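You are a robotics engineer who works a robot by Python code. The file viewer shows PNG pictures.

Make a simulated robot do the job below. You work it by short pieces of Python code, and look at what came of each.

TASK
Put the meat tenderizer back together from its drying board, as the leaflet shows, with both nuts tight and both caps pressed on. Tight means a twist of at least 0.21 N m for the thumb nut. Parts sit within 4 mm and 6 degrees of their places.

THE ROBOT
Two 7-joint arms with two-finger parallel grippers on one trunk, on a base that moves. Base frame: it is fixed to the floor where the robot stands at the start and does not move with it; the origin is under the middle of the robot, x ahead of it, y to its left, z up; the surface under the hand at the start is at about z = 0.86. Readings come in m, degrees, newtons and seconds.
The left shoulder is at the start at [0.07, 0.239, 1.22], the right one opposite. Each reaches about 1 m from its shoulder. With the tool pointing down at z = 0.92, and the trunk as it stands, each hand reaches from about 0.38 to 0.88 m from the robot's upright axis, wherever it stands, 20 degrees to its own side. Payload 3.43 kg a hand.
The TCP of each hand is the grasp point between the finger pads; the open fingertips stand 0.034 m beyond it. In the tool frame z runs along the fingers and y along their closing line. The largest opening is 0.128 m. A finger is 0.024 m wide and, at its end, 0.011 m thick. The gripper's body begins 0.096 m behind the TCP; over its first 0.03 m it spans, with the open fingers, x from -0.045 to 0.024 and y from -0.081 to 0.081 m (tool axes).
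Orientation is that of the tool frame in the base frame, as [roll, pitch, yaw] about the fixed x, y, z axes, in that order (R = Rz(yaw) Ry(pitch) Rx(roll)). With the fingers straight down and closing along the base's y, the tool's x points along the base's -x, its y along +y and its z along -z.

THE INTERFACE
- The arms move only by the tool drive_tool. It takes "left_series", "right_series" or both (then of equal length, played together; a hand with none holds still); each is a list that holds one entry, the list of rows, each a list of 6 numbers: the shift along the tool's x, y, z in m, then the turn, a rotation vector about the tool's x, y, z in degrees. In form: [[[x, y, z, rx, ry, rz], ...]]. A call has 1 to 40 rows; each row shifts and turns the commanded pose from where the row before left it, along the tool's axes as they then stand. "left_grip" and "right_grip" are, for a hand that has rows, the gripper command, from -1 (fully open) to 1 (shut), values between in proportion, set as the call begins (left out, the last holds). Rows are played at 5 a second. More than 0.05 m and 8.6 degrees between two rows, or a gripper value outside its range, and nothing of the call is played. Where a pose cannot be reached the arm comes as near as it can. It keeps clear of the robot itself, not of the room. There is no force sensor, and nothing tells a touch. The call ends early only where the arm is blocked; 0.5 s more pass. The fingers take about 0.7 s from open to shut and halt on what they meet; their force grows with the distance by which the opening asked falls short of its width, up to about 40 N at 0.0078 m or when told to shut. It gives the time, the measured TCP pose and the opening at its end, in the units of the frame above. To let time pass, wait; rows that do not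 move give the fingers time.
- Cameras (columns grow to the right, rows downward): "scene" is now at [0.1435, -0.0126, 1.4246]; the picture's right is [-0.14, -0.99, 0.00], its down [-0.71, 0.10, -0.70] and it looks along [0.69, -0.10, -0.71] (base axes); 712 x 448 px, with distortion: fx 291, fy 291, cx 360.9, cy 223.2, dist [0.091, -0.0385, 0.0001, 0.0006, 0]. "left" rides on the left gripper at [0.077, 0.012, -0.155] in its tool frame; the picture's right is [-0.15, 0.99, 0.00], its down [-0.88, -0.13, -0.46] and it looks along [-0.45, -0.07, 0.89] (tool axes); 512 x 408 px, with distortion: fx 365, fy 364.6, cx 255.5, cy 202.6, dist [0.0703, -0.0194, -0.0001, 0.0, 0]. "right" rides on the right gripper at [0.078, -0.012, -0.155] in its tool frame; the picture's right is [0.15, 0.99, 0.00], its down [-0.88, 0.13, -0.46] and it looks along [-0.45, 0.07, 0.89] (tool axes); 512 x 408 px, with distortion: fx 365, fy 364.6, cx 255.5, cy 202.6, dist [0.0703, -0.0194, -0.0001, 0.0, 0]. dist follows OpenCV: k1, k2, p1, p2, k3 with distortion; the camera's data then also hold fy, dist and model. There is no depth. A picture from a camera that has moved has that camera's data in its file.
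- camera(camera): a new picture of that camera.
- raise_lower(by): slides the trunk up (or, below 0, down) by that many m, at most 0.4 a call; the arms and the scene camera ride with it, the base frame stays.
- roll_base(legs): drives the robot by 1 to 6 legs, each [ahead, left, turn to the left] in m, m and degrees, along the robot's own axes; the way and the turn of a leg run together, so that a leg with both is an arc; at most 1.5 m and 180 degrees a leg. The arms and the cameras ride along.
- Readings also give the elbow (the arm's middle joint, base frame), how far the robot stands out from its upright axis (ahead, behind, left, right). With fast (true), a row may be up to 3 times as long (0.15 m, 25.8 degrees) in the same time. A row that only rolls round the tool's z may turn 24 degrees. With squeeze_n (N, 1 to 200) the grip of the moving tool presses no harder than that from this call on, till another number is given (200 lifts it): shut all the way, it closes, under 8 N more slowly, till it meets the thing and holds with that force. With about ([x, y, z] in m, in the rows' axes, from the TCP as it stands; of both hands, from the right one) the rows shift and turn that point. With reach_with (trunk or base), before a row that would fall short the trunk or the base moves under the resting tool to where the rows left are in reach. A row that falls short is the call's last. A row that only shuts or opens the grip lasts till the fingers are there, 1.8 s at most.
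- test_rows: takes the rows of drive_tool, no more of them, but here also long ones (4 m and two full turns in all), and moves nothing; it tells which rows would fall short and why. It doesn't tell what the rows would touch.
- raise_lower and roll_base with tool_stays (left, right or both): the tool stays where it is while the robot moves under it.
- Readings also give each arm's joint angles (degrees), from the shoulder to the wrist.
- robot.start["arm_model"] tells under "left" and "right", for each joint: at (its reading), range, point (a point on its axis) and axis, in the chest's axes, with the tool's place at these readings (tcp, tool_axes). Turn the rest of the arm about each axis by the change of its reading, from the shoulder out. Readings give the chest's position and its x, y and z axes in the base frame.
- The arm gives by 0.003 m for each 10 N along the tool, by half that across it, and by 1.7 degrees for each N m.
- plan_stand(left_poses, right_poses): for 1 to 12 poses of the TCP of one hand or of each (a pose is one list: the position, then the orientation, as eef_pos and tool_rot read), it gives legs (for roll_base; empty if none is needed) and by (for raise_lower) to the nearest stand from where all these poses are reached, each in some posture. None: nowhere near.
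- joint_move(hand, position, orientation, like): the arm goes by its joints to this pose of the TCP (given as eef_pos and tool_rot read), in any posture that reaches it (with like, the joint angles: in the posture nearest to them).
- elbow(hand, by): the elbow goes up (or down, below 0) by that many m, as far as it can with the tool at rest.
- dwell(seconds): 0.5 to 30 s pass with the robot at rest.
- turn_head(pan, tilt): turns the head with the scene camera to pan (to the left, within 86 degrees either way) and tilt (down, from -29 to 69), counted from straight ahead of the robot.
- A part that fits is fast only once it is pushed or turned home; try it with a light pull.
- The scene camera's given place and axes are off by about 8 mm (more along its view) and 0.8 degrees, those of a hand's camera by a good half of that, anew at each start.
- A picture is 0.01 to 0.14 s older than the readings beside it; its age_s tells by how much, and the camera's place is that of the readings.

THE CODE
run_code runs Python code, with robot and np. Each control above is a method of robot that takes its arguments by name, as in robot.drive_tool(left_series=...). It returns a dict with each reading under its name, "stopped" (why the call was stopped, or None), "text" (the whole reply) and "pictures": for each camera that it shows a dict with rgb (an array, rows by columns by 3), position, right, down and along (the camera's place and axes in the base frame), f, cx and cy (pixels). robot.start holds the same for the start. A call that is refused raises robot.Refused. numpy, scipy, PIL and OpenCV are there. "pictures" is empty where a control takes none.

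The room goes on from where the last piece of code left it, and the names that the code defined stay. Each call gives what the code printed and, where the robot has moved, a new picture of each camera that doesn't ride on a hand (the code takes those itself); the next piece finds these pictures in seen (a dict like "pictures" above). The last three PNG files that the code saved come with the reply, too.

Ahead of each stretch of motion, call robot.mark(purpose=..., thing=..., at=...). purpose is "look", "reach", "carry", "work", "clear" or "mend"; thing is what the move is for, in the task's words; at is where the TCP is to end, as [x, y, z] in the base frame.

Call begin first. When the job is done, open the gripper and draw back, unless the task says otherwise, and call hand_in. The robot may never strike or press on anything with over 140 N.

Request:
begin()

```text
The code runs in /workdir/runs/start0.
t: 0.0
left_eef_pos: [0.5, 0.1513, 1.1904]
left_tool_rot: [180.0, 0.0, 179.9]
left_gripper_width: 0.1282
left_joint angles: [101.6, 34.9, -70.4, 113.4, -70.0, 109.6, -96.4]
left_elbow: [0.4299, 0.458, 1.3069]
right_eef_pos: [0.4834, -0.1943, 1.1774]
right_tool_rot: [179.9, -0.2, 180.0]
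right_gripper_width: 0.1281
right_joint angles: [94.6, 39.4, -61.9, 118.1, -71.0, 115.1, -96.2]
right_elbow: [0.4166, -0.4883, 1.2621]
trunk travel left (down, up): [-0.7, 0.24]
robot x, y, heading: [-0.0009, 0.0028, 0.0]
stands out: [0.545, 0.299, 0.537, 0.571]
chest position: [0.0051, 0.0002, 1.2192]
chest axes: [[1.0, 0.0, -0.0041], [0.0, 1.0, 0.0002], [0.0041, -0.0002, 1.0]]
head pan, tilt: [-8.0, 45.2]
at 0 s; pictures: scene
```

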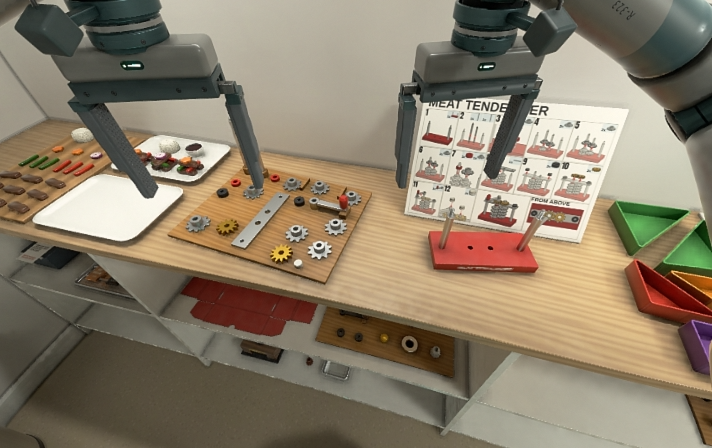

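```python
import numpy as np, cv2
from PIL import Image
print(robot.start.keys())
for k,v in robot.start.items():
    if k not in('pictures','text'): print(k, v)
def save(p,name,scale=1,crop=None):
    a=p['rgb'] if isinstance(p,dict) else p
    if crop: 
        x0,y0,x1,y1=crop; a=a[y0:y1,x0:x1]
    im=Image.fromarray(np.ascontiguousarray(a))
    if scale!=1: im=im.resize((int(im.width*scale),int(im.height*scale)),Image.LANCZOS)
    im.save(name)
S=robot.camera(camera='scene')['pictures']['scene']
print({k:v for k,v in S.items() if k!='rgb'})
L=robot.camera(camera='left')['pictures']['left']
R=robot.camera(camera='right')['pictures']['right']
save(S,'s.png',2);save(L,'l.png',2);save(R,'r.png',2)
```

```text
dict_keys(['stopped', 'text', 't', 'left_eef_pos', 'left_tool_rot', 'left_gripper_width', 'left_joint angles', 'left_elbow', 'right_eef_pos', 'right_tool_rot', 'right_gripper_width', 'right_joint angles', 'right_elbow', 'trunk travel left (down, up)', 'robot x, y, heading', 'stands out', 'chest position', 'chest axes', 'head pan, tilt', 'pictures', 'arm_model'])
stopped None
t 0.0
left_eef_pos [0.5, 0.1513, 1.1904]
left_tool_rot [180.0, 0.0, 179.9]
left_gripper_width 0.1282
left_joint angles [101.6, 34.9, -70.4, 113.4, -70.0, 109.6, -96.4]
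left_elbow [0.4299, 0.458, 1.3069]
right_eef_pos [0.4834, -0.1943, 1.1774]
right_tool_rot [179.9, -0.2, 180.0]
right_gripper_width 0.1281
right_joint angles [94.6, 39.4, -61.9, 118.1, -71.0, 115.1, -96.2]
right_elbow [0.4166, -0.4883, 1.2621]
trunk travel left (down, up) [-0.7, 0.24]
robot x, y, heading [-0.0009, 0.0028, 0.0]
stands out [0.545, 0.299, 0.537, 0.571]
chest position [0.0051, 0.0002, 1.2192]
chest axes [[1.0, 0.0, -0.0041], [0.0, 1.0, 0.0002], [0.0041, -0.0002, 1.0]]
head pan, tilt [-8.0, 45.2]
arm_model {'left': {'at': [101.58, 34.92, -70.38, 113.38, -70.05, 109.6, -96.4], 'range': [[-66.0, 170.0], [-23.0, 147.0], [-147.0, 147.0], [2.0, 144.0], [-164.0, 164.0], [-115.0, 115.0], [-172.0, 172.0]], 'point': [[0.065, 0.1635, 0.0006], [0.065, 0.2396, 0.0006], [0.1681, 0.3132, 0.0222], [0.4238, 0.4597, 0.0868], [0.4648, 0.366, 0.1338], [0.4884, 0.1518, 0.2108], [0.4888, 0.1518, 0.1558]], 'axis': [[0.0, -1.0, 0.0002], [-0.2047, 0.0002, 0.9788], [-0.8025, -0.5725, -0.1677], [0.381, -0.2755, -0.8826], [-0.103, 0.936, -0.3366], [0.9937, 0.112, 0.0074], [-0.0075, 0.0004, 1.0]], 'slides': [False, False, False, False, False, False, False], 'tcp': [0.4902, 0.1517, -0.0252], 'tool_axes': [[-1.0, -0.0006, -0.0075], [-0.0006, 1.0, -0.0004], [0.0075, -0.0004, -1.0]]}, 'right': {'at': [94.6, 39.44, -61.87, 118.14, -71.01, 115.11, -96.17], 'range': [[-66.0, 170.0], [-23.0, 147.0], [-147.0, 147.0], [2.0, 144.0], [-164.0, 164.0], [-115.0, 115.0], [-172.0, 172.0]], 'point': [[0.065, -0.1631, 0.0007], [0.065, -0.2392, 0.0007], [0.1639, -0.3209, 0.009], [0.4116, -0.4891, 0.0455], [0.4519, -0.4, 0.1011], [0.4734, -0.1939, 0.1984], [0.4738, -0.1939, 0.1434]], 'axis': [[0.0, -1.0, 0.0002], [0.0843, -0.0002, -0.9964], [0.7696, -0.6352, 0.0652], [-0.3727, -0.364, 0.8536], [0.0943, 0.9003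, 0.425], [-0.9942, 0.1074, -0.007], [0.0071, -0.0001, -1.0]], 'slides': [False, False, False, False, False, False, False], 'tcp': [0.4751, -0.1939, -0.0376], 'tool_axes': [[-1.0, -0.0001, -0.0071], [-0.0001, 1.0, -0.0001], [0.0071, -0.0001, -1.0]]}}
{'position': array([ 0.1435, -0.0126,  1.4246]), 'right': array([-1.396e-01, -9.902e-01,  4.000e-04]), 'down': array([-0.706 ,  0.0992, -0.7012]), 'along': array([ 0.6943, -0.0982, -0.7129]), 'f': 291.0, 'cx': 360.9, 'cy': 223.2, 'fy': 291.0, 'dist': array([ 0.091 , -0.0385,  0.0001,  0.0006,  0.    ]), 'model': 'radial', 'age_s': 0.029}
at 0 s; pictures: s.png, l.png, r.png
```

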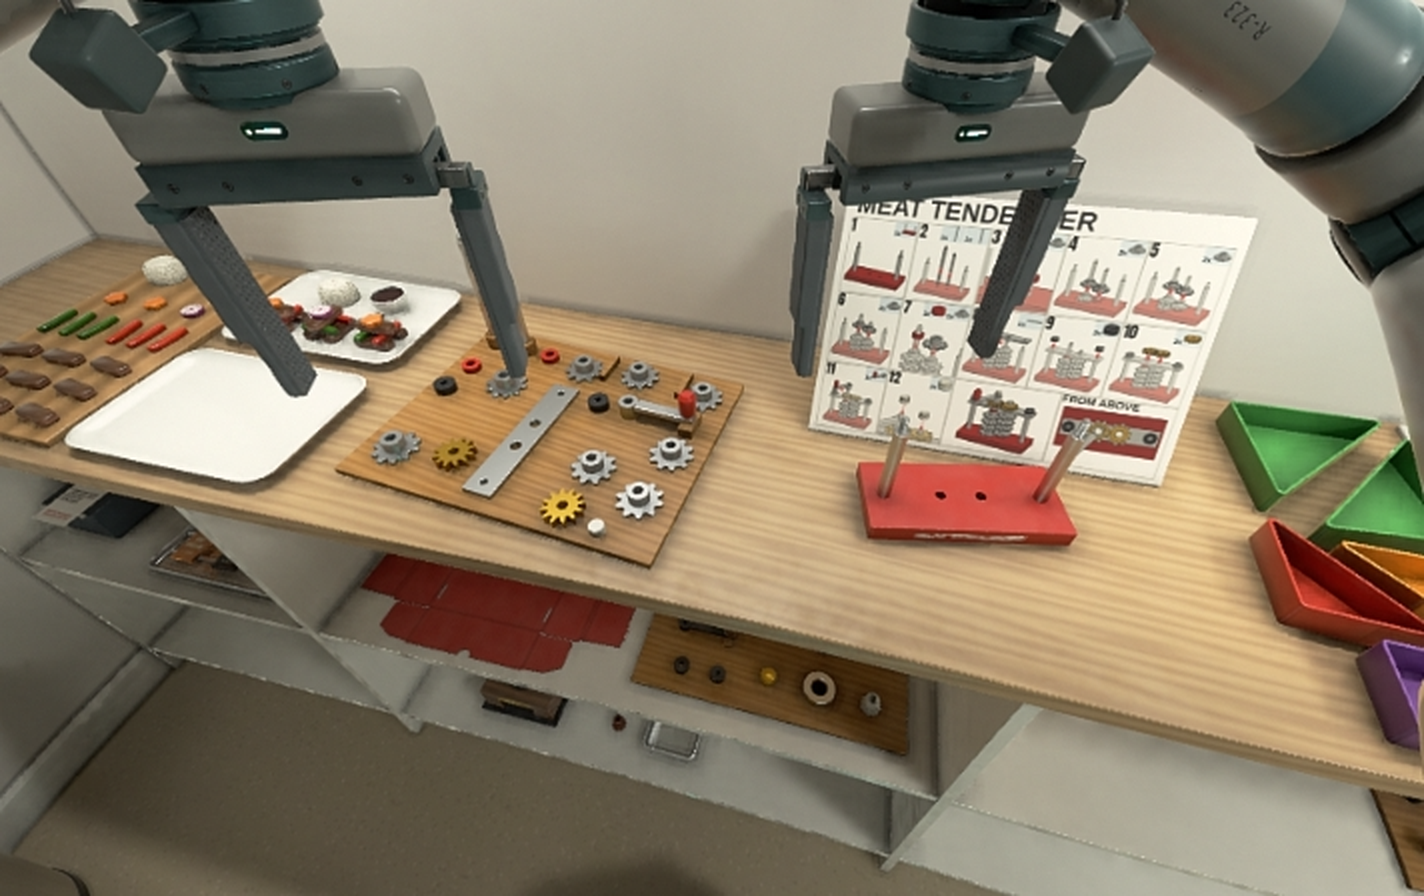

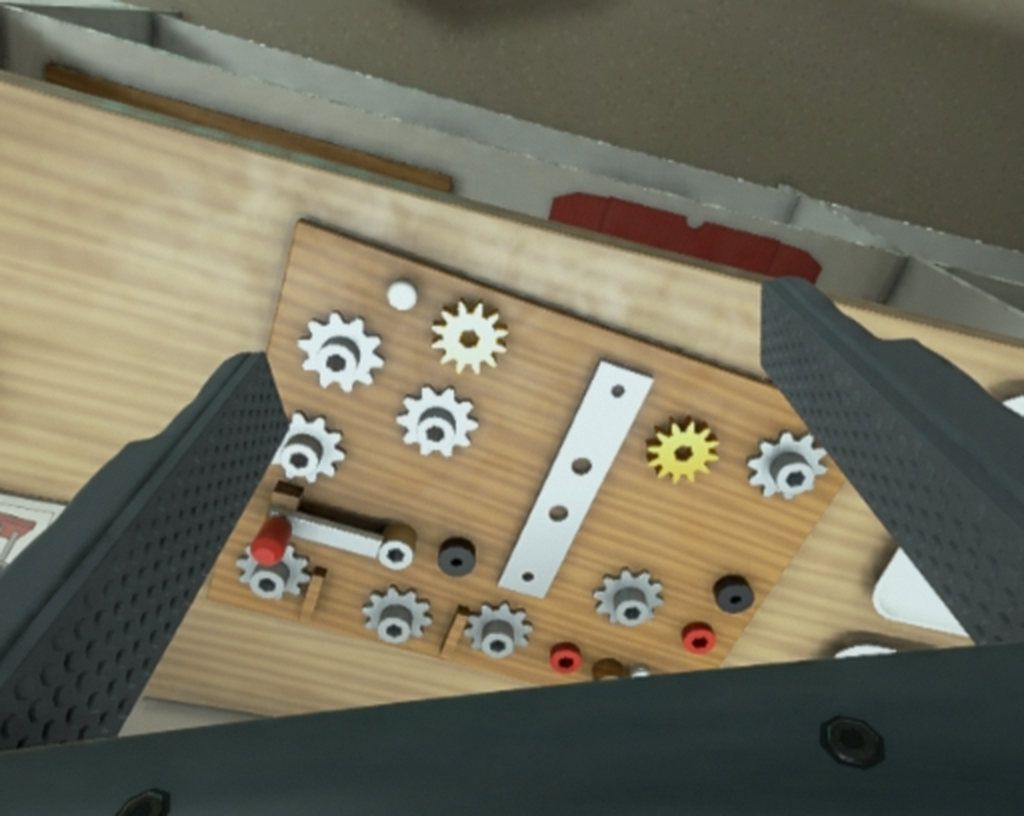

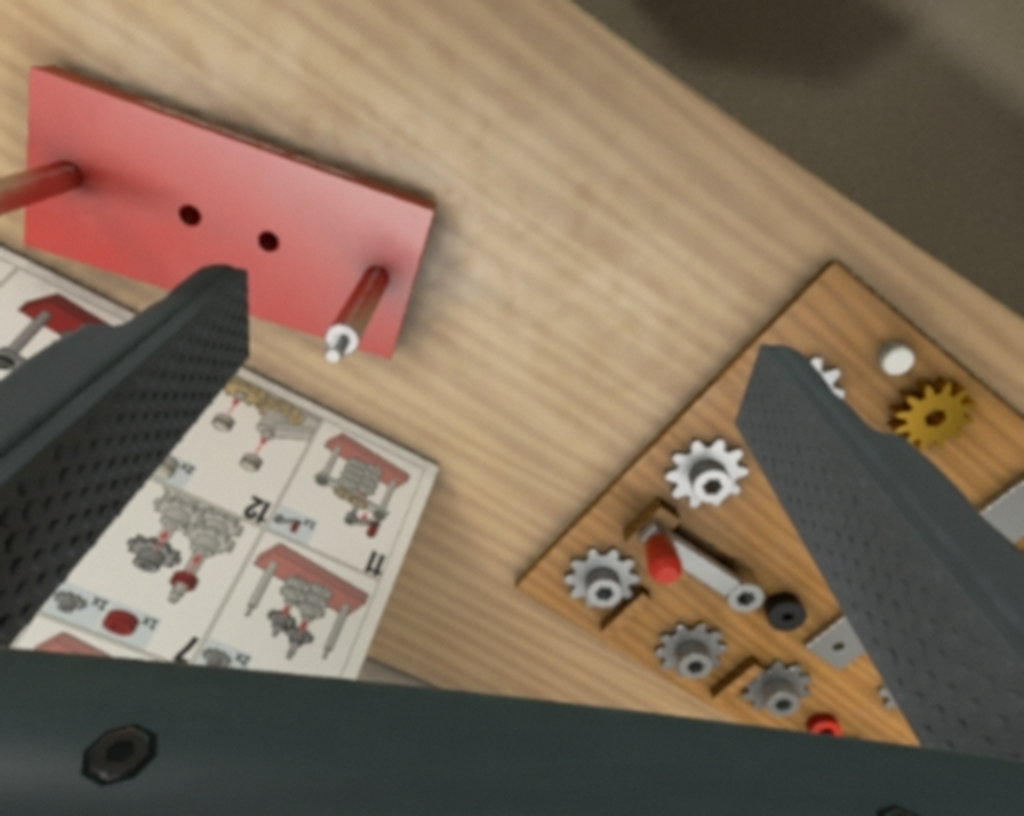

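```python
save(S,'s.png',6,(395,90,640,280));save(S,'l.png',6,(160,150,385,290));save(L,'r.png',3.5,(90,95,440,350))
```

```text
at 0 s; pictures: s.png, l.png, r.png
```

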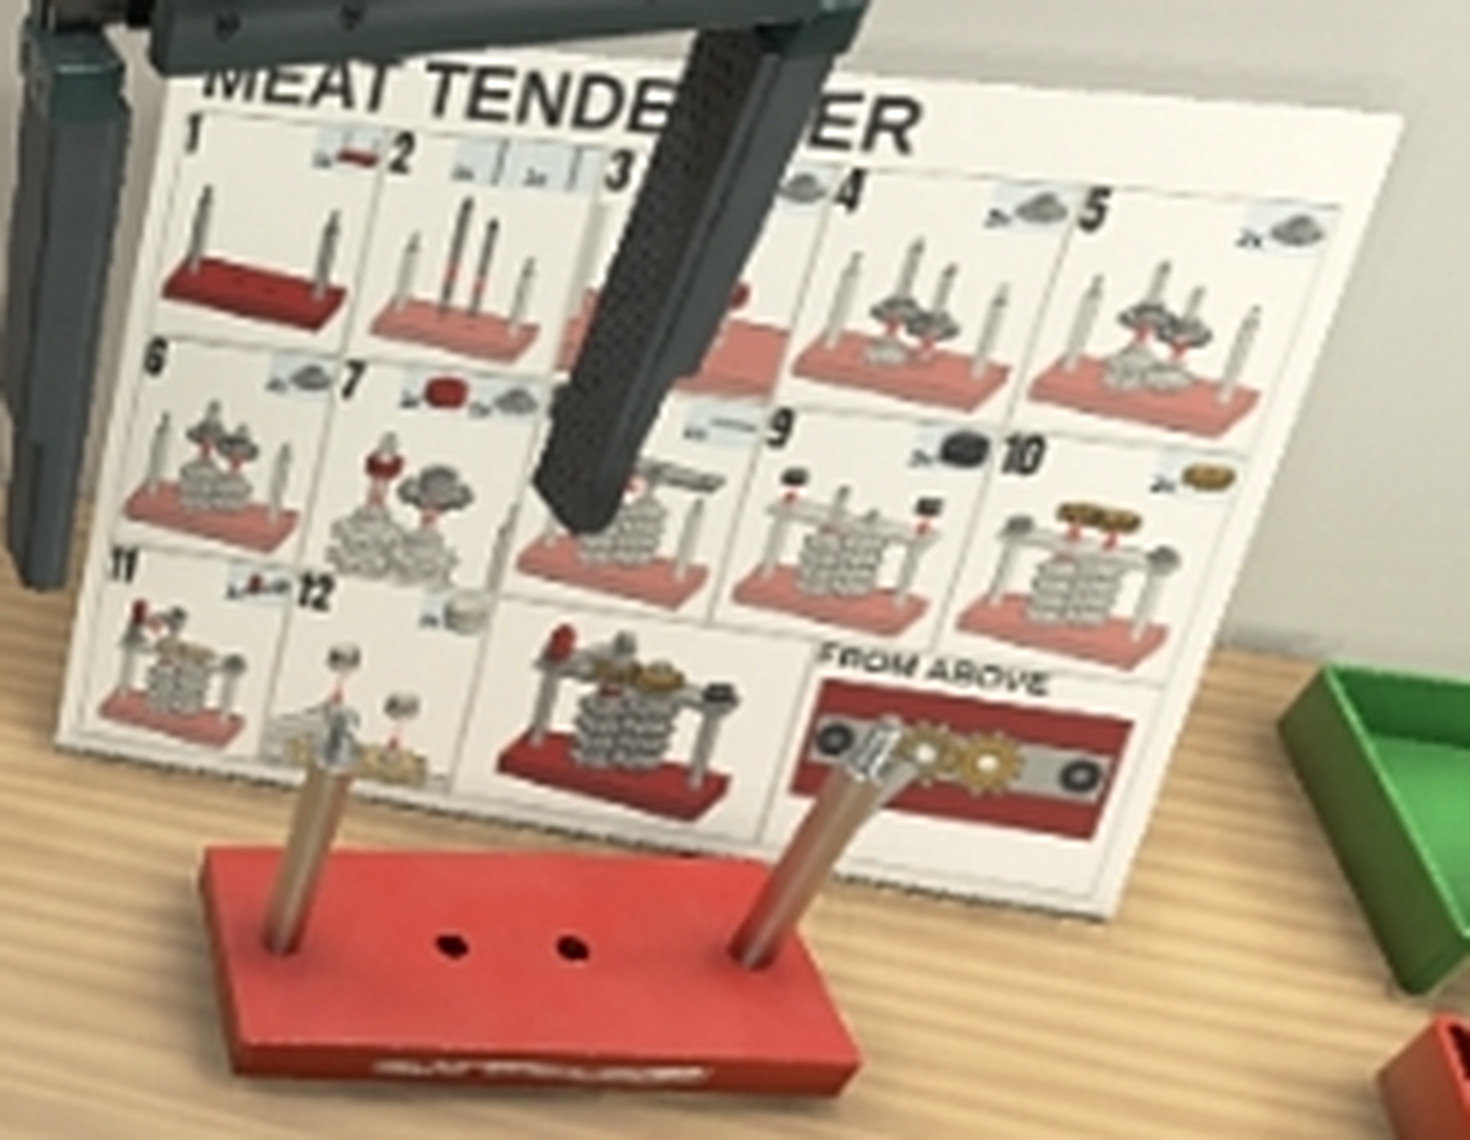

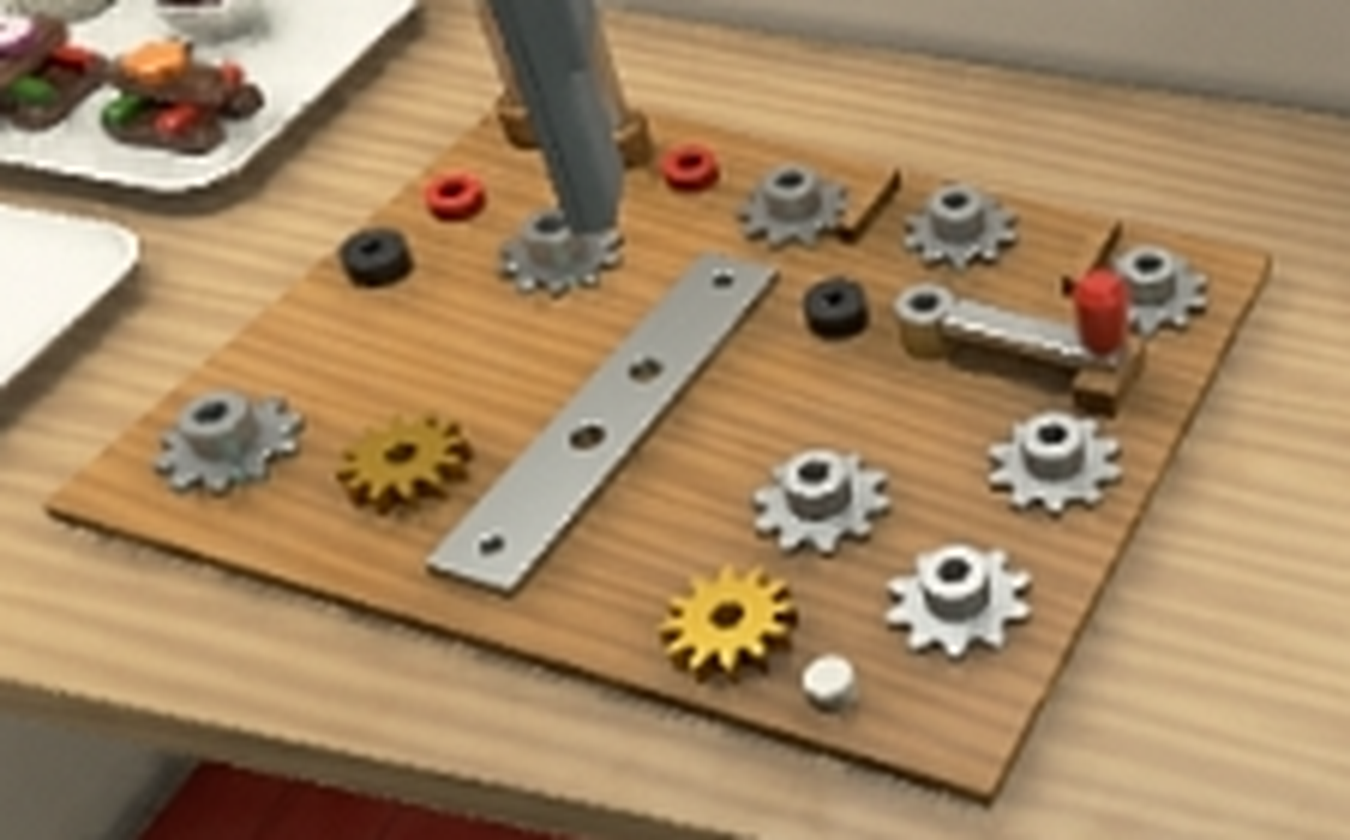

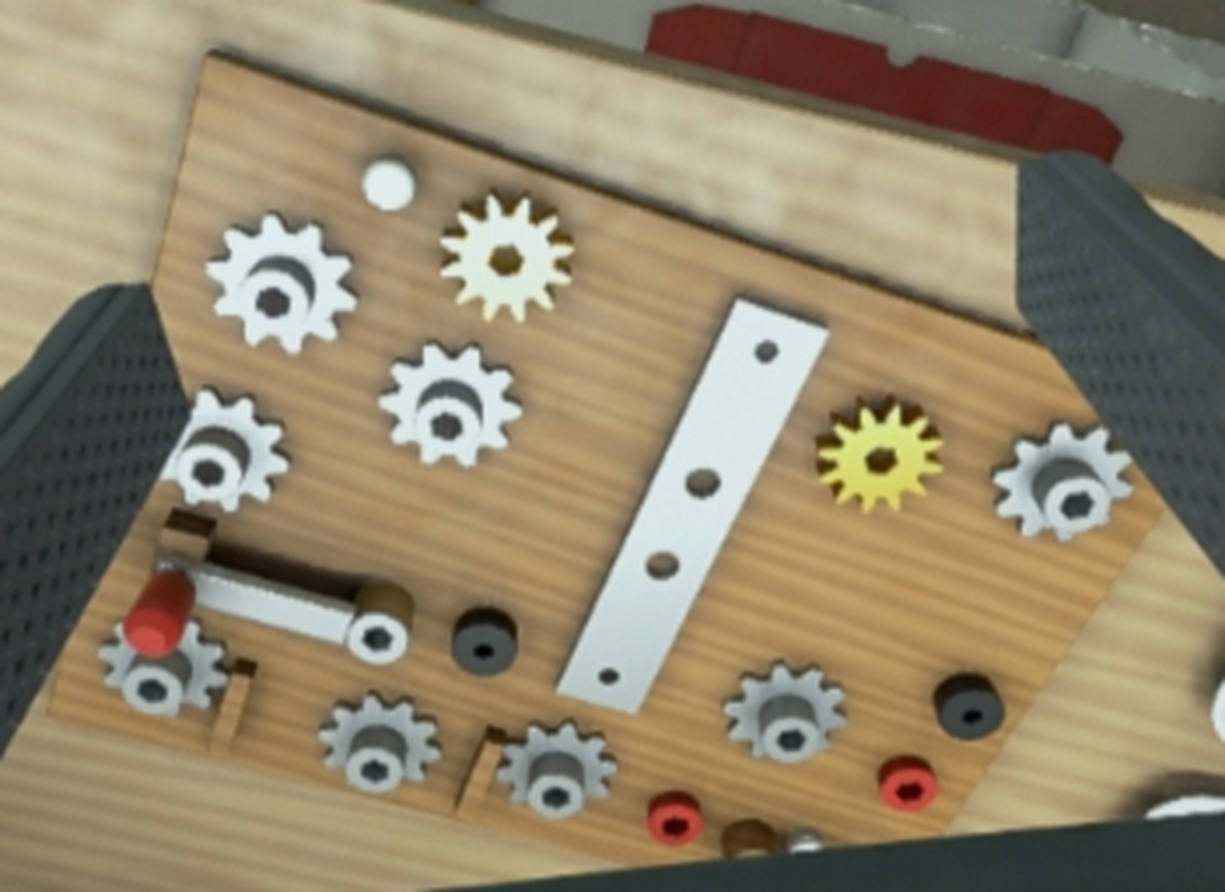

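```python
from scipy.spatial.transform import Rotation as Rot
from scipy.optimize import least_squares
np.set_printoptions(precision=4,suppress=True,linewidth=150)
print({k:v for k,v in L.items() if k!='rgb'});print({k:v for k,v in R.items() if k!='rgb'})
def Kd(p): return np.array([[p['f'],0,p['cx']],[0,p['fy'],p['cy']],[0,0,1.]]),np.array(p['dist'],float)
def Rc(p):
    M=np.array([p['right'],p['down'],p['along']],float).T
    u,s,vt=np.linalg.svd(M);return u@vt
def ray(p,uv):
    K,d=Kd(p);uv=np.array(uv,float).reshape(-1,1,2)
    n=cv2.undistortPointsIter(uv,K,d,None,None,(3,50,1e-10)).reshape(-1,2)
    v=np.c_[n,np.ones(len(n))]@Rc(p).T
    return v/np.linalg.norm(v,axis=1,keepdims=True)
def onz(p,uv,z):
    v=ray(p,uv);o=np.array(p['position']);return np.squeeze(o+v*((z-o[2])/v[:,2])[:,None])
def proj(p,X):
    X=np.array(X,float).reshape(-1,3);c=(X-p['position'])@Rc(p)
    x=c[:,0]/c[:,2];y=c[:,1]/c[:,2];k1,k2,p1,p2,k3=p['dist'];r2=x*x+y*y;g=1+k1*r2+k2*r2*r2+k3*r2**3
    xd=x*g+2*p1*x*y+p2*(r2+2*x*x);yd=y*g+p1*(r2+2*y*y)+2*p2*x*y
    return np.squeeze(np.c_[p['f']*xd+p['cx'],p['fy']*yd+p['cy']])
def tri(obs):
    A=np.zeros((3,3));b=np.zeros(3)
    for p,uv in obs:
        v=ray(p,uv)[0];M=np.eye(3)-np.outer(v,v);A+=M;b+=M@p['position']
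    X=np.linalg.solve(A,b);return X,[np.round(proj(p,X)-uv,1) for p,uv in obs]
h=lambda x,y:(x/2-.25,y/2-.25)
print('board corner',tri([(S,h(650,566)),(L,h(302,220)),(R,h(835,262))]))
print('board corner2',tri([(S,h(743,386)),(L,h(209,597)),(R,h(518,580))]))
print('cap',tri([(S,h(596,525)),(L,h(402,296)),(R,h(899,360))]))
print('gear',tri([(S,h(563,505)),(L,h(469,339)),(R,h(935,417))]))
print('holeL',tri([(S,h(940,495)),(R,h(268,241))]))
print('holeR',tri([(S,h(981,496)),(R,h(189,215))]))
print('postL top',tri([(S,h(904,419)),(R,h(333,354))]))
print('postL bot',tri([(S,h(884,494)),(R,h(376,276))]))
print('postR bot',tri([(S,h(1040,497)),(R,h(70,175))]))
print('leaf BL',tri([(S,h(808,428)),(R,h(439,466))]))
for n,uv in dict(bl=(808,428),br=(1160,486),edge1=(0,470),edge2=(1400,780),back1=(100,238),back2=(1230,400),boardFL=(337,470),boardBL=(490,335)).items(): print(n,onz(S,h(*uv),0.86))
```

```text
{'position': array([0.4228, 0.1628, 1.3453]), 'right': array([0.1463, 0.9892, 0.0011]), 'down': array([ 0.8804, -0.1308,  0.456 ]), 'along': array([ 0.4512, -0.0657, -0.89  ]), 'f': 365.0, 'cx': 255.5, 'cy': 202.6, 'fy': 364.6, 'dist': array([ 0.0703, -0.0194, -0.0001,  0.    ,  0.    ]), 'model': 'radial', 'age_s': 0.026}
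{'position': array([ 0.4071, -0.2053,  1.3341]), 'right': array([-0.147 ,  0.9891, -0.0013]), 'down': array([0.8811, 0.1315, 0.4544]), 'along': array([ 0.4496,  0.0657, -0.8907]), 'f': 365.0, 'cx': 255.5, 'cy': 202.6, 'fy': 364.6, 'dist': array([ 0.0703, -0.0194, -0.0001,  0.    ,  0.    ]), 'model': 'radial', 'age_s': 0.041}
board corner (array([0.5091, 0.0161, 0.8743]), [array([-0. , -0.2]), array([-0.1, -1.3]), array([-0.5,  1. ])])
board corner2 (array([ 0.7964, -0.1402,  0.876 ]), [array([1.5, 0.2]), array([ 1.1, -1.3]), array([1.6, 2.2])])
cap (array([0.5621, 0.0718, 0.8901]), [array([ 0.4, -0.4]), array([ 0.6, -1.5]), array([-0.2,  0.8])])
gear (array([0.5975, 0.11  , 0.8907]), [array([ 0.4, -0.8]), array([ 0.8, -1.5]), array([-0.4,  0.1])])
holeL (array([ 0.5424, -0.3292,  0.8966]), [array([2.1, 0.6]), array([3.5, 2.5])])
holeR (array([ 0.5329, -0.3726,  0.9   ]), [array([2.2, 0.4]), array([3.9, 2.4])])
postL top (array([ 0.5595, -0.2667,  1.0085]), [array([2.2, 0.9]), array([3.7, 3.4])])
postL bot (array([ 0.5549, -0.2661,  0.8935]), [array([1.5, 0.6]), array([2.2, 2. ])])
postR bot (array([ 0.5186, -0.4319,  0.9069]), [array([2.4, 0.1]), array([4.6, 2.3])])
leaf BL (array([ 0.7055, -0.2148,  0.8646]), [array([1. , 0.8]), array([1.3, 1.8])])
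bl [ 0.7134 -0.2146  0.86  ]
br [ 0.5514 -0.615   0.86  ]
edge1 [0.779  0.8086 0.86  ]
edge2 [ 0.2236 -0.6011  0.86  ]
back1 [1.4261 1.0289 0.86  ]
back2 [ 0.6857 -0.8111  0.86  ]
boardFL [0.7208 0.4009 0.86  ]
boardBL [1.0025 0.2524 0.86  ]
at 0 s; pictures: none, as the robot has not moved
```

```python
z6=lambda x,y:(160+x/6-.42,150+y/6-.42)
pts=dict(sockA=(520,125,.885),sockB=(632,145,.885),sp1=(455,190,.885),sp2=(690,162,.885),nut1=(376,248,.89),nut2=(836,300,.89),st1=(212,412,.895),st2=(548,222,.895),st3=(790,180,.895),st4=(955,200,.895),st5=(1150,263,.895),st6=(1052,435,.895),st7=(815,472,.895),st8=(955,570,.895),g1=(403,452,.885),g2=(728,612,.885),cap=(828,677,.888),brA=(490,544,.88),brB=(722,278,.88),crank=(925,302,.90))
th=np.radians(-21.5);Tn=np.array([[np.cos(th),np.sin(th)],[-np.sin(th),np.cos(th)]])
P0={}
for k,(x,y,z) in pts.items():
    X=onz(S,z6(x,y),z);P0[k]=X;print(k,X,Tn@X[:2])
def down(yaw): return [180,0,180+yaw]
poses=[list(P0['sockA'][:2])+[1.06]+down(-21),list(P0['sockA'][:2])+[1.12]+down(-21),list(P0['st1'][:2])+[.915]+down(-21),list(P0['st5'][:2])+[.915]+down(-21),list(P0['sp1'][:2])+[.915]+down(-21),list(P0['cap'][:2])+[.915]+down(-21),[.52,-.43,1.05]+down(-13),[.535,-.37,.95]+down(77),[.535,-.37,1.15]+down(77)]
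r=robot.plan_stand(left_poses=poses);print(r['text'])
```

```text
sockA [0.9466 0.234  0.885 ] [0.7949 0.5646]
sockB [0.9218 0.1762 0.885 ] [0.7931 0.5018]
sp1 [0.8943 0.2583 0.885 ] [0.7374 0.5681]
sp2 [0.9034 0.1463 0.885 ] [0.7869 0.4672]
nut1 [0.8459 0.285  0.89  ] [0.6826 0.5752]
nut2 [0.7796 0.072  0.89  ] [0.699  0.3527]
st1 [0.7353 0.3286 0.895 ] [0.5637 0.5752]
st2 [0.8493 0.2067 0.895 ] [0.7144 0.5035]
st3 [0.8681 0.094  0.895 ] [0.7732 0.4056]
st4 [0.8412 0.0141 0.895 ] [0.7775 0.3215]
st5 [ 0.7804 -0.075   0.895 ] [0.7536 0.2163]
st6 [ 0.6725 -0.0202  0.895 ] [0.6331 0.2277]
st7 [0.6645 0.079  0.895 ] [0.5893 0.3171]
st8 [0.6027 0.0236 0.895 ] [0.5521 0.2428]
g1 [0.7105 0.2519 0.885 ] [0.5687 0.4948]
g2 [0.6023 0.113  0.885 ] [0.519  0.3259]
cap [0.5624 0.0735 0.888 ] [0.4963 0.2745]
brA [0.6567 0.2109 0.88  ] [0.5337 0.4369]
brB [0.8149 0.1272 0.88  ] [0.7116 0.417 ]
crank [0.7609 0.0305 0.9   ] [0.6968 0.3072]
legs: [[0.15, 0.075, 0.0], [0.0, 0.0, -60.0]]
by: 0.2
at 0 s; pictures: scene
```

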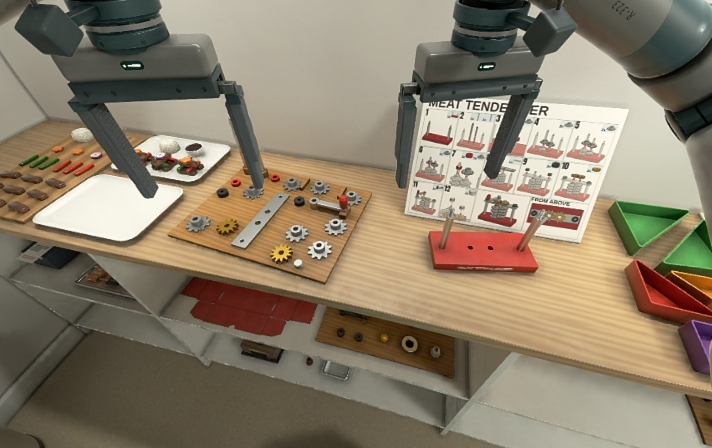

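```python
AM=robot.start['arm_model']
def rotm(ax,a):
    x,y,z=ax;c=np.cos(a);s=np.sin(a);C=1-c
    return np.array([[c+x*x*C,x*y*C-z*s,x*z*C+y*s],[y*x*C+z*s,c+y*y*C,y*z*C-x*s],[z*x*C-y*s,z*y*C+x*s,c+z*z*C]])
_am={s:dict(at=np.array(AM[s]['at']),pt=np.array(AM[s]['point']),ax=np.array(AM[s]['axis'])/np.linalg.norm(AM[s]['axis'],axis=1,keepdims=True),rg=np.array(AM[s]['range']),tcp=np.array(AM[s]['tcp']),R=np.array(AM[s]['tool_axes']).T) for s in('left','right')}
def fk(s,q,full=False):
    m=_am[s];Rr=np.eye(3);t=np.zeros(3);P=[];A=[]
    for i in range(7):
        P.append(Rr@m['pt'][i]+t);A.append(Rr@m['ax'][i])
        Q=rotm(m['ax'][i],np.radians(q[i]-m['at'][i]));t=t+Rr@(m['pt'][i]-Q@m['pt'][i]);Rr=Rr@Q
    p=Rr@m['tcp']+t;Rt=Rr@m['R']
    return (p,Rt,np.array(P),np.array(A)) if full else (p,Rt)
def ik(s,p,Rt,q0=None,it=60):
    m=_am[s];q=np.array(m['at'] if q0 is None else q0,float);lo,hi=m['rg'].T;mid=(lo+hi)/2;hw=(hi-lo)/2
    for k in range(it):
        pp,RR,P,A=fk(s,q,True);e=np.r_[p-pp,0.3*Rot.from_matrix(Rt@RR.T).as_rotvec()]
        J=np.vstack([np.cross(A,pp-P).T,0.3*A.T]);Ji=J.T@np.linalg.inv(J@J.T+1e-4*np.eye(6))
        g=-((q-mid)/hw)**7*0.15*(k<it-12)
        dq=Ji@e+(np.eye(7)-Ji@J)@g;dq*=min(1,0.3/max(1e-9,abs(dq).max()))
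        q=np.clip(q+np.degrees(dq),lo,hi)
    pp,RR=fk(s,q);err=np.linalg.norm(p-pp)+0.3*Rot.from_matrix(Rt@RR.T).magnitude()
    return q,err,np.min(np.minimum(q-lo,hi-q))
def Rdown(yaw): return Rot.from_euler('xyz',[180,0,180+yaw],degrees=True).as_matrix()
def Rz(a): return Rot.from_euler('z',a,degrees=True).as_matrix()
def evalstand(u,v,hd,dz,poses,s='left'):
    xy=Tn.T@np.array([u,v]);C=np.array([xy[0],xy[1],1.219+dz]);Q=Rz(hd);out=[]
    for p,yaw in poses:
        q,e,m=ik(s,Q.T@(np.array(p)-C),Q.T@Rdown(yaw));out.append((round(m) if e<.001 else -round(e*1000),round(q[3]),round(q[5]),round(q[6])))
    return out
poses=[(list(P0['sockA'][:2])+[1.06],-21),(list(P0['sp1'][:2])+[.915],-21),(list(P0['st1'][:2])+[.915],-21),(list(P0['cap'][:2])+[.915],-21),([.52,-.43,1.05],-13),([.535,-.37,.97],-103),([.535,-.37,1.15],-103),([.535,-.37,.97],-13)]
for u,v,hd,dz in [(.08,.05,-21.5,0),(.08,.05,-21.5,.1),(.08,.05,-21.5,-.1),(.08,.1,-21.5,0),(.08,.1,-35,0),(.08,.15,-45,0),(.05,.05,-35,0)]:
    print(u,v,hd,dz,evalstand(u,v,hd,dz,poses))
```

```text
0.08 0.05 -21.5 0 [(1, 55, 94, -171), (8, 72, 83, -164), (21, 107, 83, -151), (8, 136, 85, -95), (3, 56, 88, -96), (-33, 73, 87, -172), (-46, 67, 103, -172), (13, 73, 84, -89)]
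0.08 0.05 -21.5 0.1 [(1, 56, 87, -171), (6, 67, 75, -166), (21, 103, 71, -151), (14, 130, 82, -97), (3, 57, 85, -94), (-38, 70, 78, -172), (-35, 72, 94, -172), (12, 70, 82, -89)]
0.08 0.05 -21.5 -0.1 [(-16, 48, 102, -172), (9, 73, 91, -163), (20, 108, 95, -151), (7, 137, 87, -95), (1, 49, 93, -100), (-37, 71, 96, -172), (-72, 56, 112, -172), (12, 71, 86, -91)]
0.08 0.1 -21.5 0 [(8, 62, 94, -164), (16, 78, 83, -156), (29, 112, 84, -143), (9, 135, 84, -87), (-112, 42, 91, -101), (-50, 62, 88, -172), (-67, 55, 103, -172), (5, 62, 85, -92)]
0.08 0.1 -35 0 [(13, 75, 97, -159), (18, 88, 83, -154), (25, 119, 76, -144), (-6, 144, 87, -82), (13, 62, 87, -88), (2, 78, 85, -170), (-6, 72, 98, -172), (23, 78, 83, -80)]
0.08 0.15 -45 0 [(14, 86, 101, -151), (25, 98, 80, -147), (17, 127, 69, -137), (-64, 144, 87, -71), (20, 62, 87, -83), (6, 79, 85, -166), (3, 73, 96, -169), (29, 79, 83, -76)]
0.05 0.05 -35 0 [(1, 60, 96, -171), (8, 76, 83, -164), (18, 109, 76, -154), (4, 140, 86, -95), (20, 67, 87, -89), (-6, 82, 85, -172), (-19, 76, 101, -172), (30, 82, 83, -83)]
at 0 s; pictures: none, as the robot has not moved
```

```python
poses=[(list(P0['sockA'][:2])+[1.10],40),(list(P0['sp1'][:2])+[.915],40),(list(P0['st1'][:2])+[.915],60),(list(P0['cap'][:2])+[.915],60),(list(P0['st8'][:2])+[1.1],60),([.52,-.43,1.05],77),([.535,-.37,.97],77),([.535,-.37,1.15],77),([.545,-.33,1.25],77)]
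for u,v,hd,dz in [(.05,.05,-21.5,0),(.05,.05,-21.5,.1),(.05,0.0,-21.5,0.05),(.03,.03,-21.5,0.05),(.03,.03,-30,0.05),(.0,.0,-21.5,0.05),(0,0.03,-30,0.05)]:
    print(u,v,hd,dz,evalstand(u,v,hd,dz,poses))
```

```text
0.05 0.05 -21.5 0 [(18, 40, 97, -118), (31, 64, 84, -106), (32, 102, 83, -72), (13, 131, 84, -18), (26, 118, 87, -25), (0, 47, 89, -12), (11, 66, 84, -4), (10, 59, 90, -11), (14, 58, 94, -15)]
0.05 0.05 -21.5 0.1 [(25, 44, 90, -116), (38, 58, 77, -109), (42, 97, 73, -72), (19, 125, 81, -20), (23, 121, 85, -22), (1, 48, 86, -11), (11, 63, 82, -5), (11, 65, 86, -6), (16, 69, 88, -8)]
0.05 0.0 -21.5 0.05 [(20, 30, 95, -127), (35, 54, 80, -116), (38, 94, 77, -80), (16, 128, 82, -26), (23, 121, 88, -29), (9, 62, 86, -7), (18, 75, 82, -2), (18, 72, 86, -6), (22, 73, 90, -10)]
0.03 0.03 -21.5 0.05 [(20, 24, 95, -128), (34, 52, 81, -114), (37, 94, 78, -76), (19, 125, 82, -24), (27, 117, 87, -28), (3, 48, 88, -14), (13, 64, 83, -7), (13, 62, 88, -11), (17, 63, 92, -14)]
0.03 0.03 -30 0.05 [(20, 43, 95, -119), (36, 61, 79, -110), (41, 99, 74, -76), (13, 131, 82, -21), (21, 123, 89, -24), (16, 61, 86, -5), (25, 75, 82, 0), (24, 73, 87, -4), (25, 73, 90, -8)]
0.0 0.0 -21.5 0.05 [(-39, 19, 96, -132), (27, 29, 81, -128), (37, 85, 78, -83), (24, 120, 82, -32), (27, 111, 88, -35), (5, 46, 88, -18), (16, 62, 83, -12), (15, 60, 89, -15), (19, 60, 93, -19)]
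0 0.03 -30 0.05 [(20, 23, 95, -130), (35, 51, 80, -115), (40, 94, 75, -78), (18, 126, 82, -25), (26, 118, 89, -28), (14, 53, 87, -11), (24, 68, 82, -6), (23, 66, 88, -9), (23, 66, 92, -13)]
at 0 s; pictures: none, as the robot has not moved
```

```python
robot.mark(purpose='reach',thing='meat tenderizer parts on the drying board',at=[0.554,-0.115,1.19])
r=robot.roll_base(legs=[[0.043,0.015,-30]]);print(r['text'])
LOG=[]
def cam(c,n=1):
    acc=None
    for i in range(n):
        r=robot.camera(camera=c);p=r['pictures'][c]
        acc=p['rgb'].astype(np.float32) if acc is None else acc+p['rgb']
    p=dict(p);p['f32']=acc/n;p['rgb']=np.clip(acc/n+.5,0,255).astype(np.uint8);p['cam']=c
    p['rd']={k:v for k,v in r.items() if k not in('pictures','text')}
    p['id']=len(LOG);LOG.append(p);return p
S1=cam('scene',4);L1=cam('left',4);R1=cam('right',4)
print(S1['rd'])
save(S1,'s.png',2);save(L1['rgb'][::-1,::-1],'l.png',2);save(R1['rgb'][::-1,::-1],'r.png',2)
```

```text
t: 1.8
left_eef_pos: [0.5544, -0.1203, 1.1905]
left_tool_rot: [179.7, -0.2, 149.8]
left_gripper_width: 0.1282
left_joint angles: [101.6, 34.8, -70.4, 113.3, -70.0, 109.7, -96.4]
left_elbow: [0.6438, 0.1825, 1.3064]
right_eef_pos: [0.3651, -0.4113, 1.1769]
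right_tool_rot: [179.8, -0.1, 149.9]
right_gripper_width: 0.1281
right_joint angles: [94.6, 39.5, -61.8, 118.2, -70.9, 115.1, -96.2]
right_elbow: [0.1605, -0.6278, 1.2638]
trunk travel left (down, up): [-0.7, 0.24]
robot x, y, heading: [0.0455, -0.0006, -30.2]
stands out: [0.546, 0.299, 0.535, 0.573]
chest position: [0.0497, -0.0011, 1.2195]
chest axes: [[0.8638, -0.5038, -0.0046], [0.5039, 0.8638, 0.0011], [0.0035, -0.0033, 1.0]]
head pan, tilt: [-8.0, 45.2]
{'stopped': None, 'taken': ''}
at 2 s; pictures: scene, s.png, l.png, r.png
```

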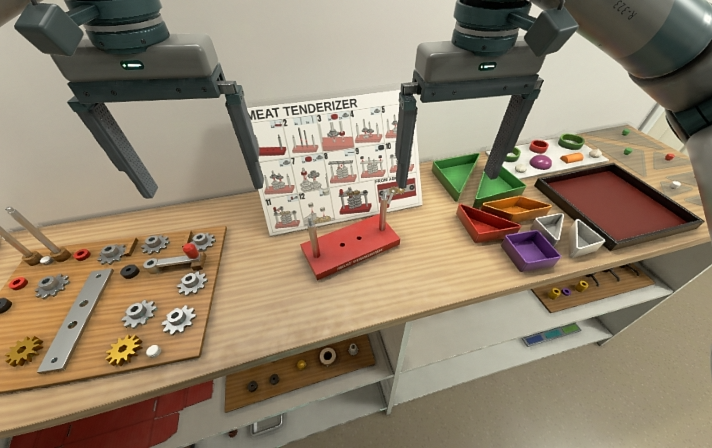

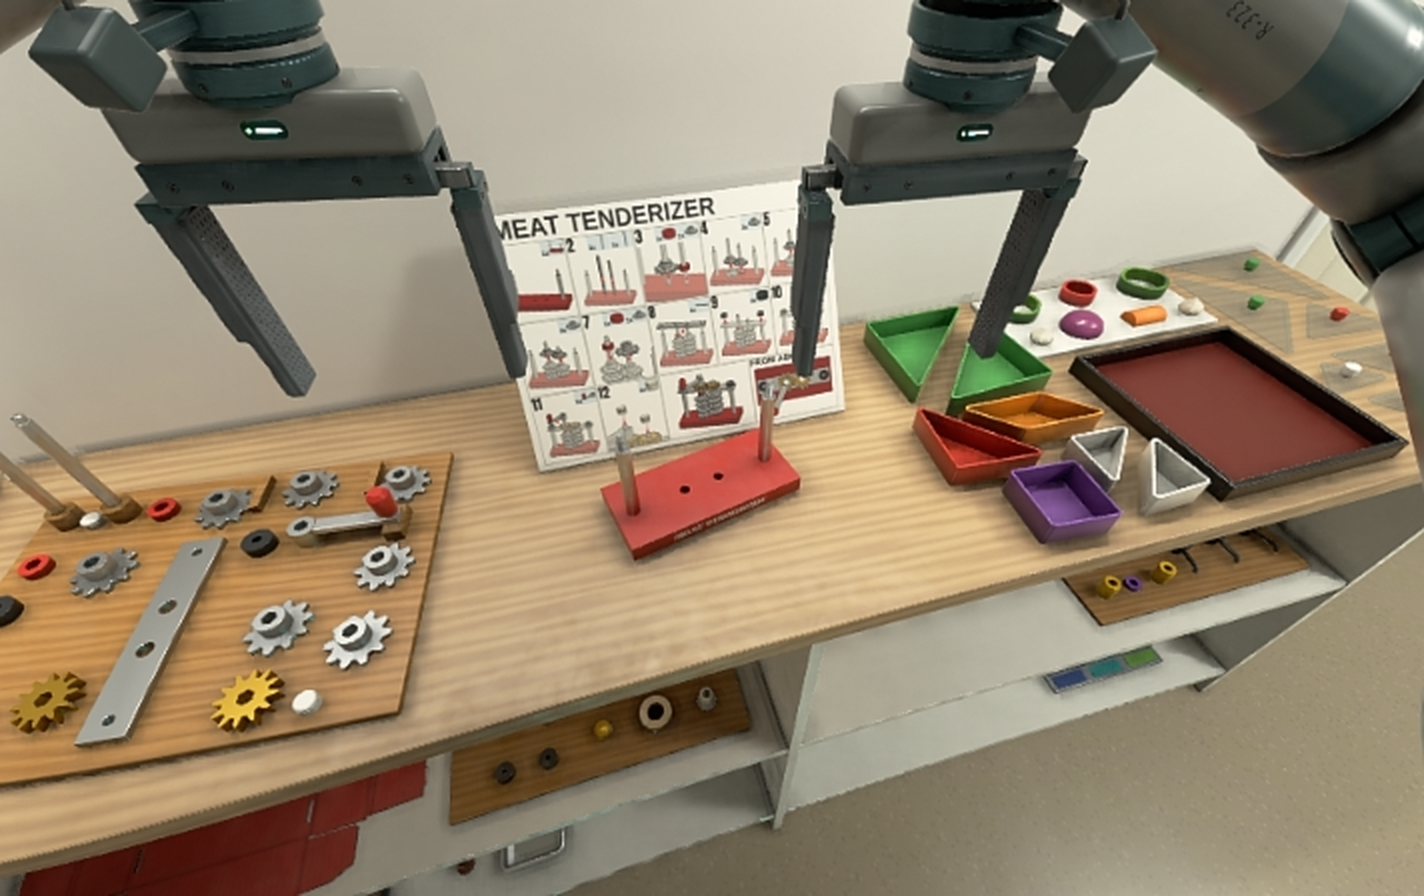

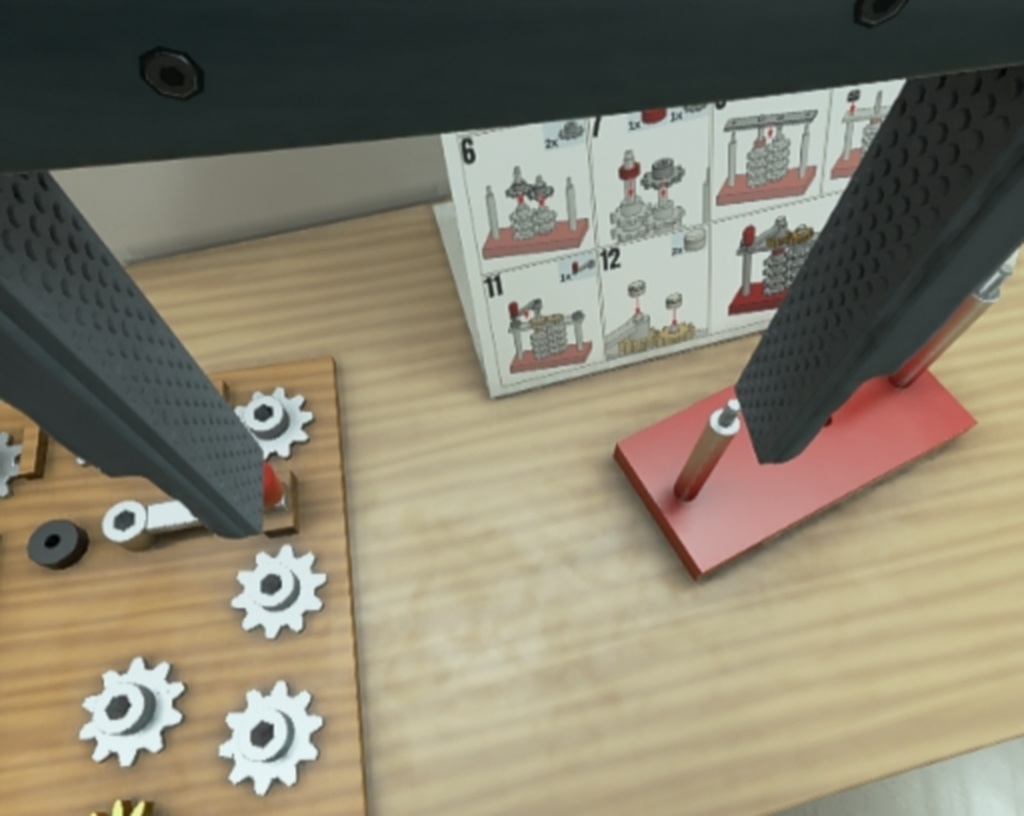

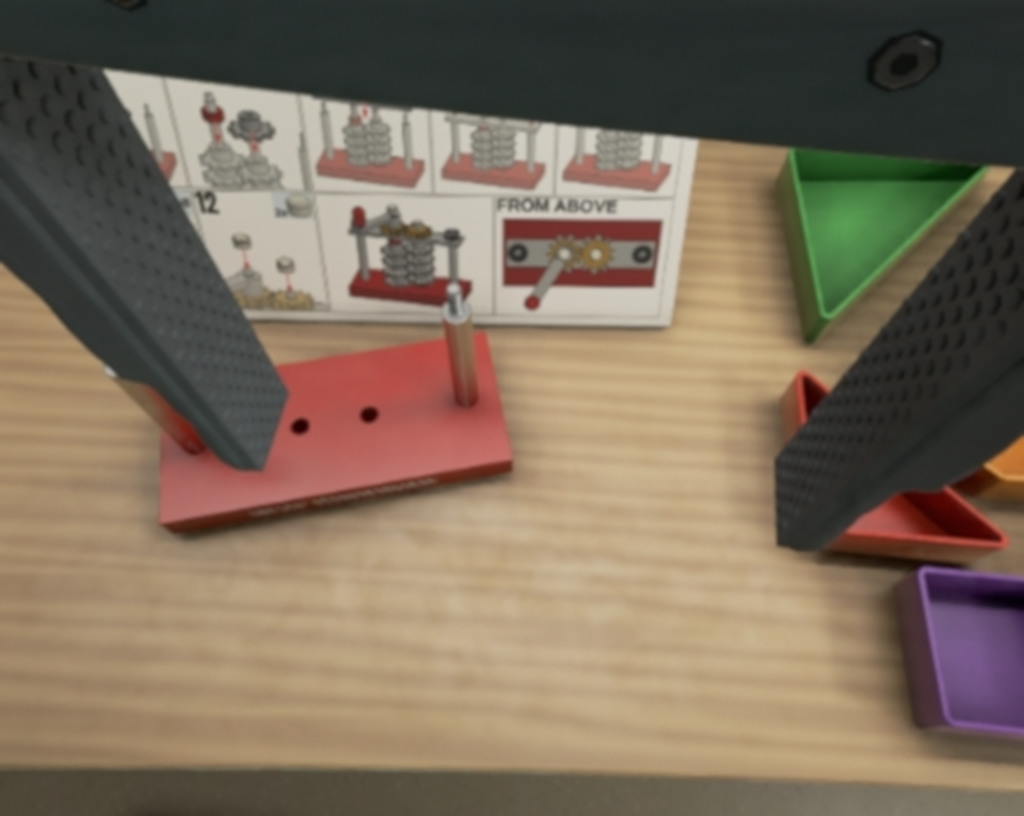

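```python
RD=r
save(S1,'s.png',8,(245,95,425,240));save(L1['rgb'][::-1,::-1],'l.png',6,(215,35,465,205));save(R1['rgb'][::-1,::-1],'r.png',5,(70,30,360,190))
```

```text
at 2 s; pictures: s.png, l.png, r.png
```

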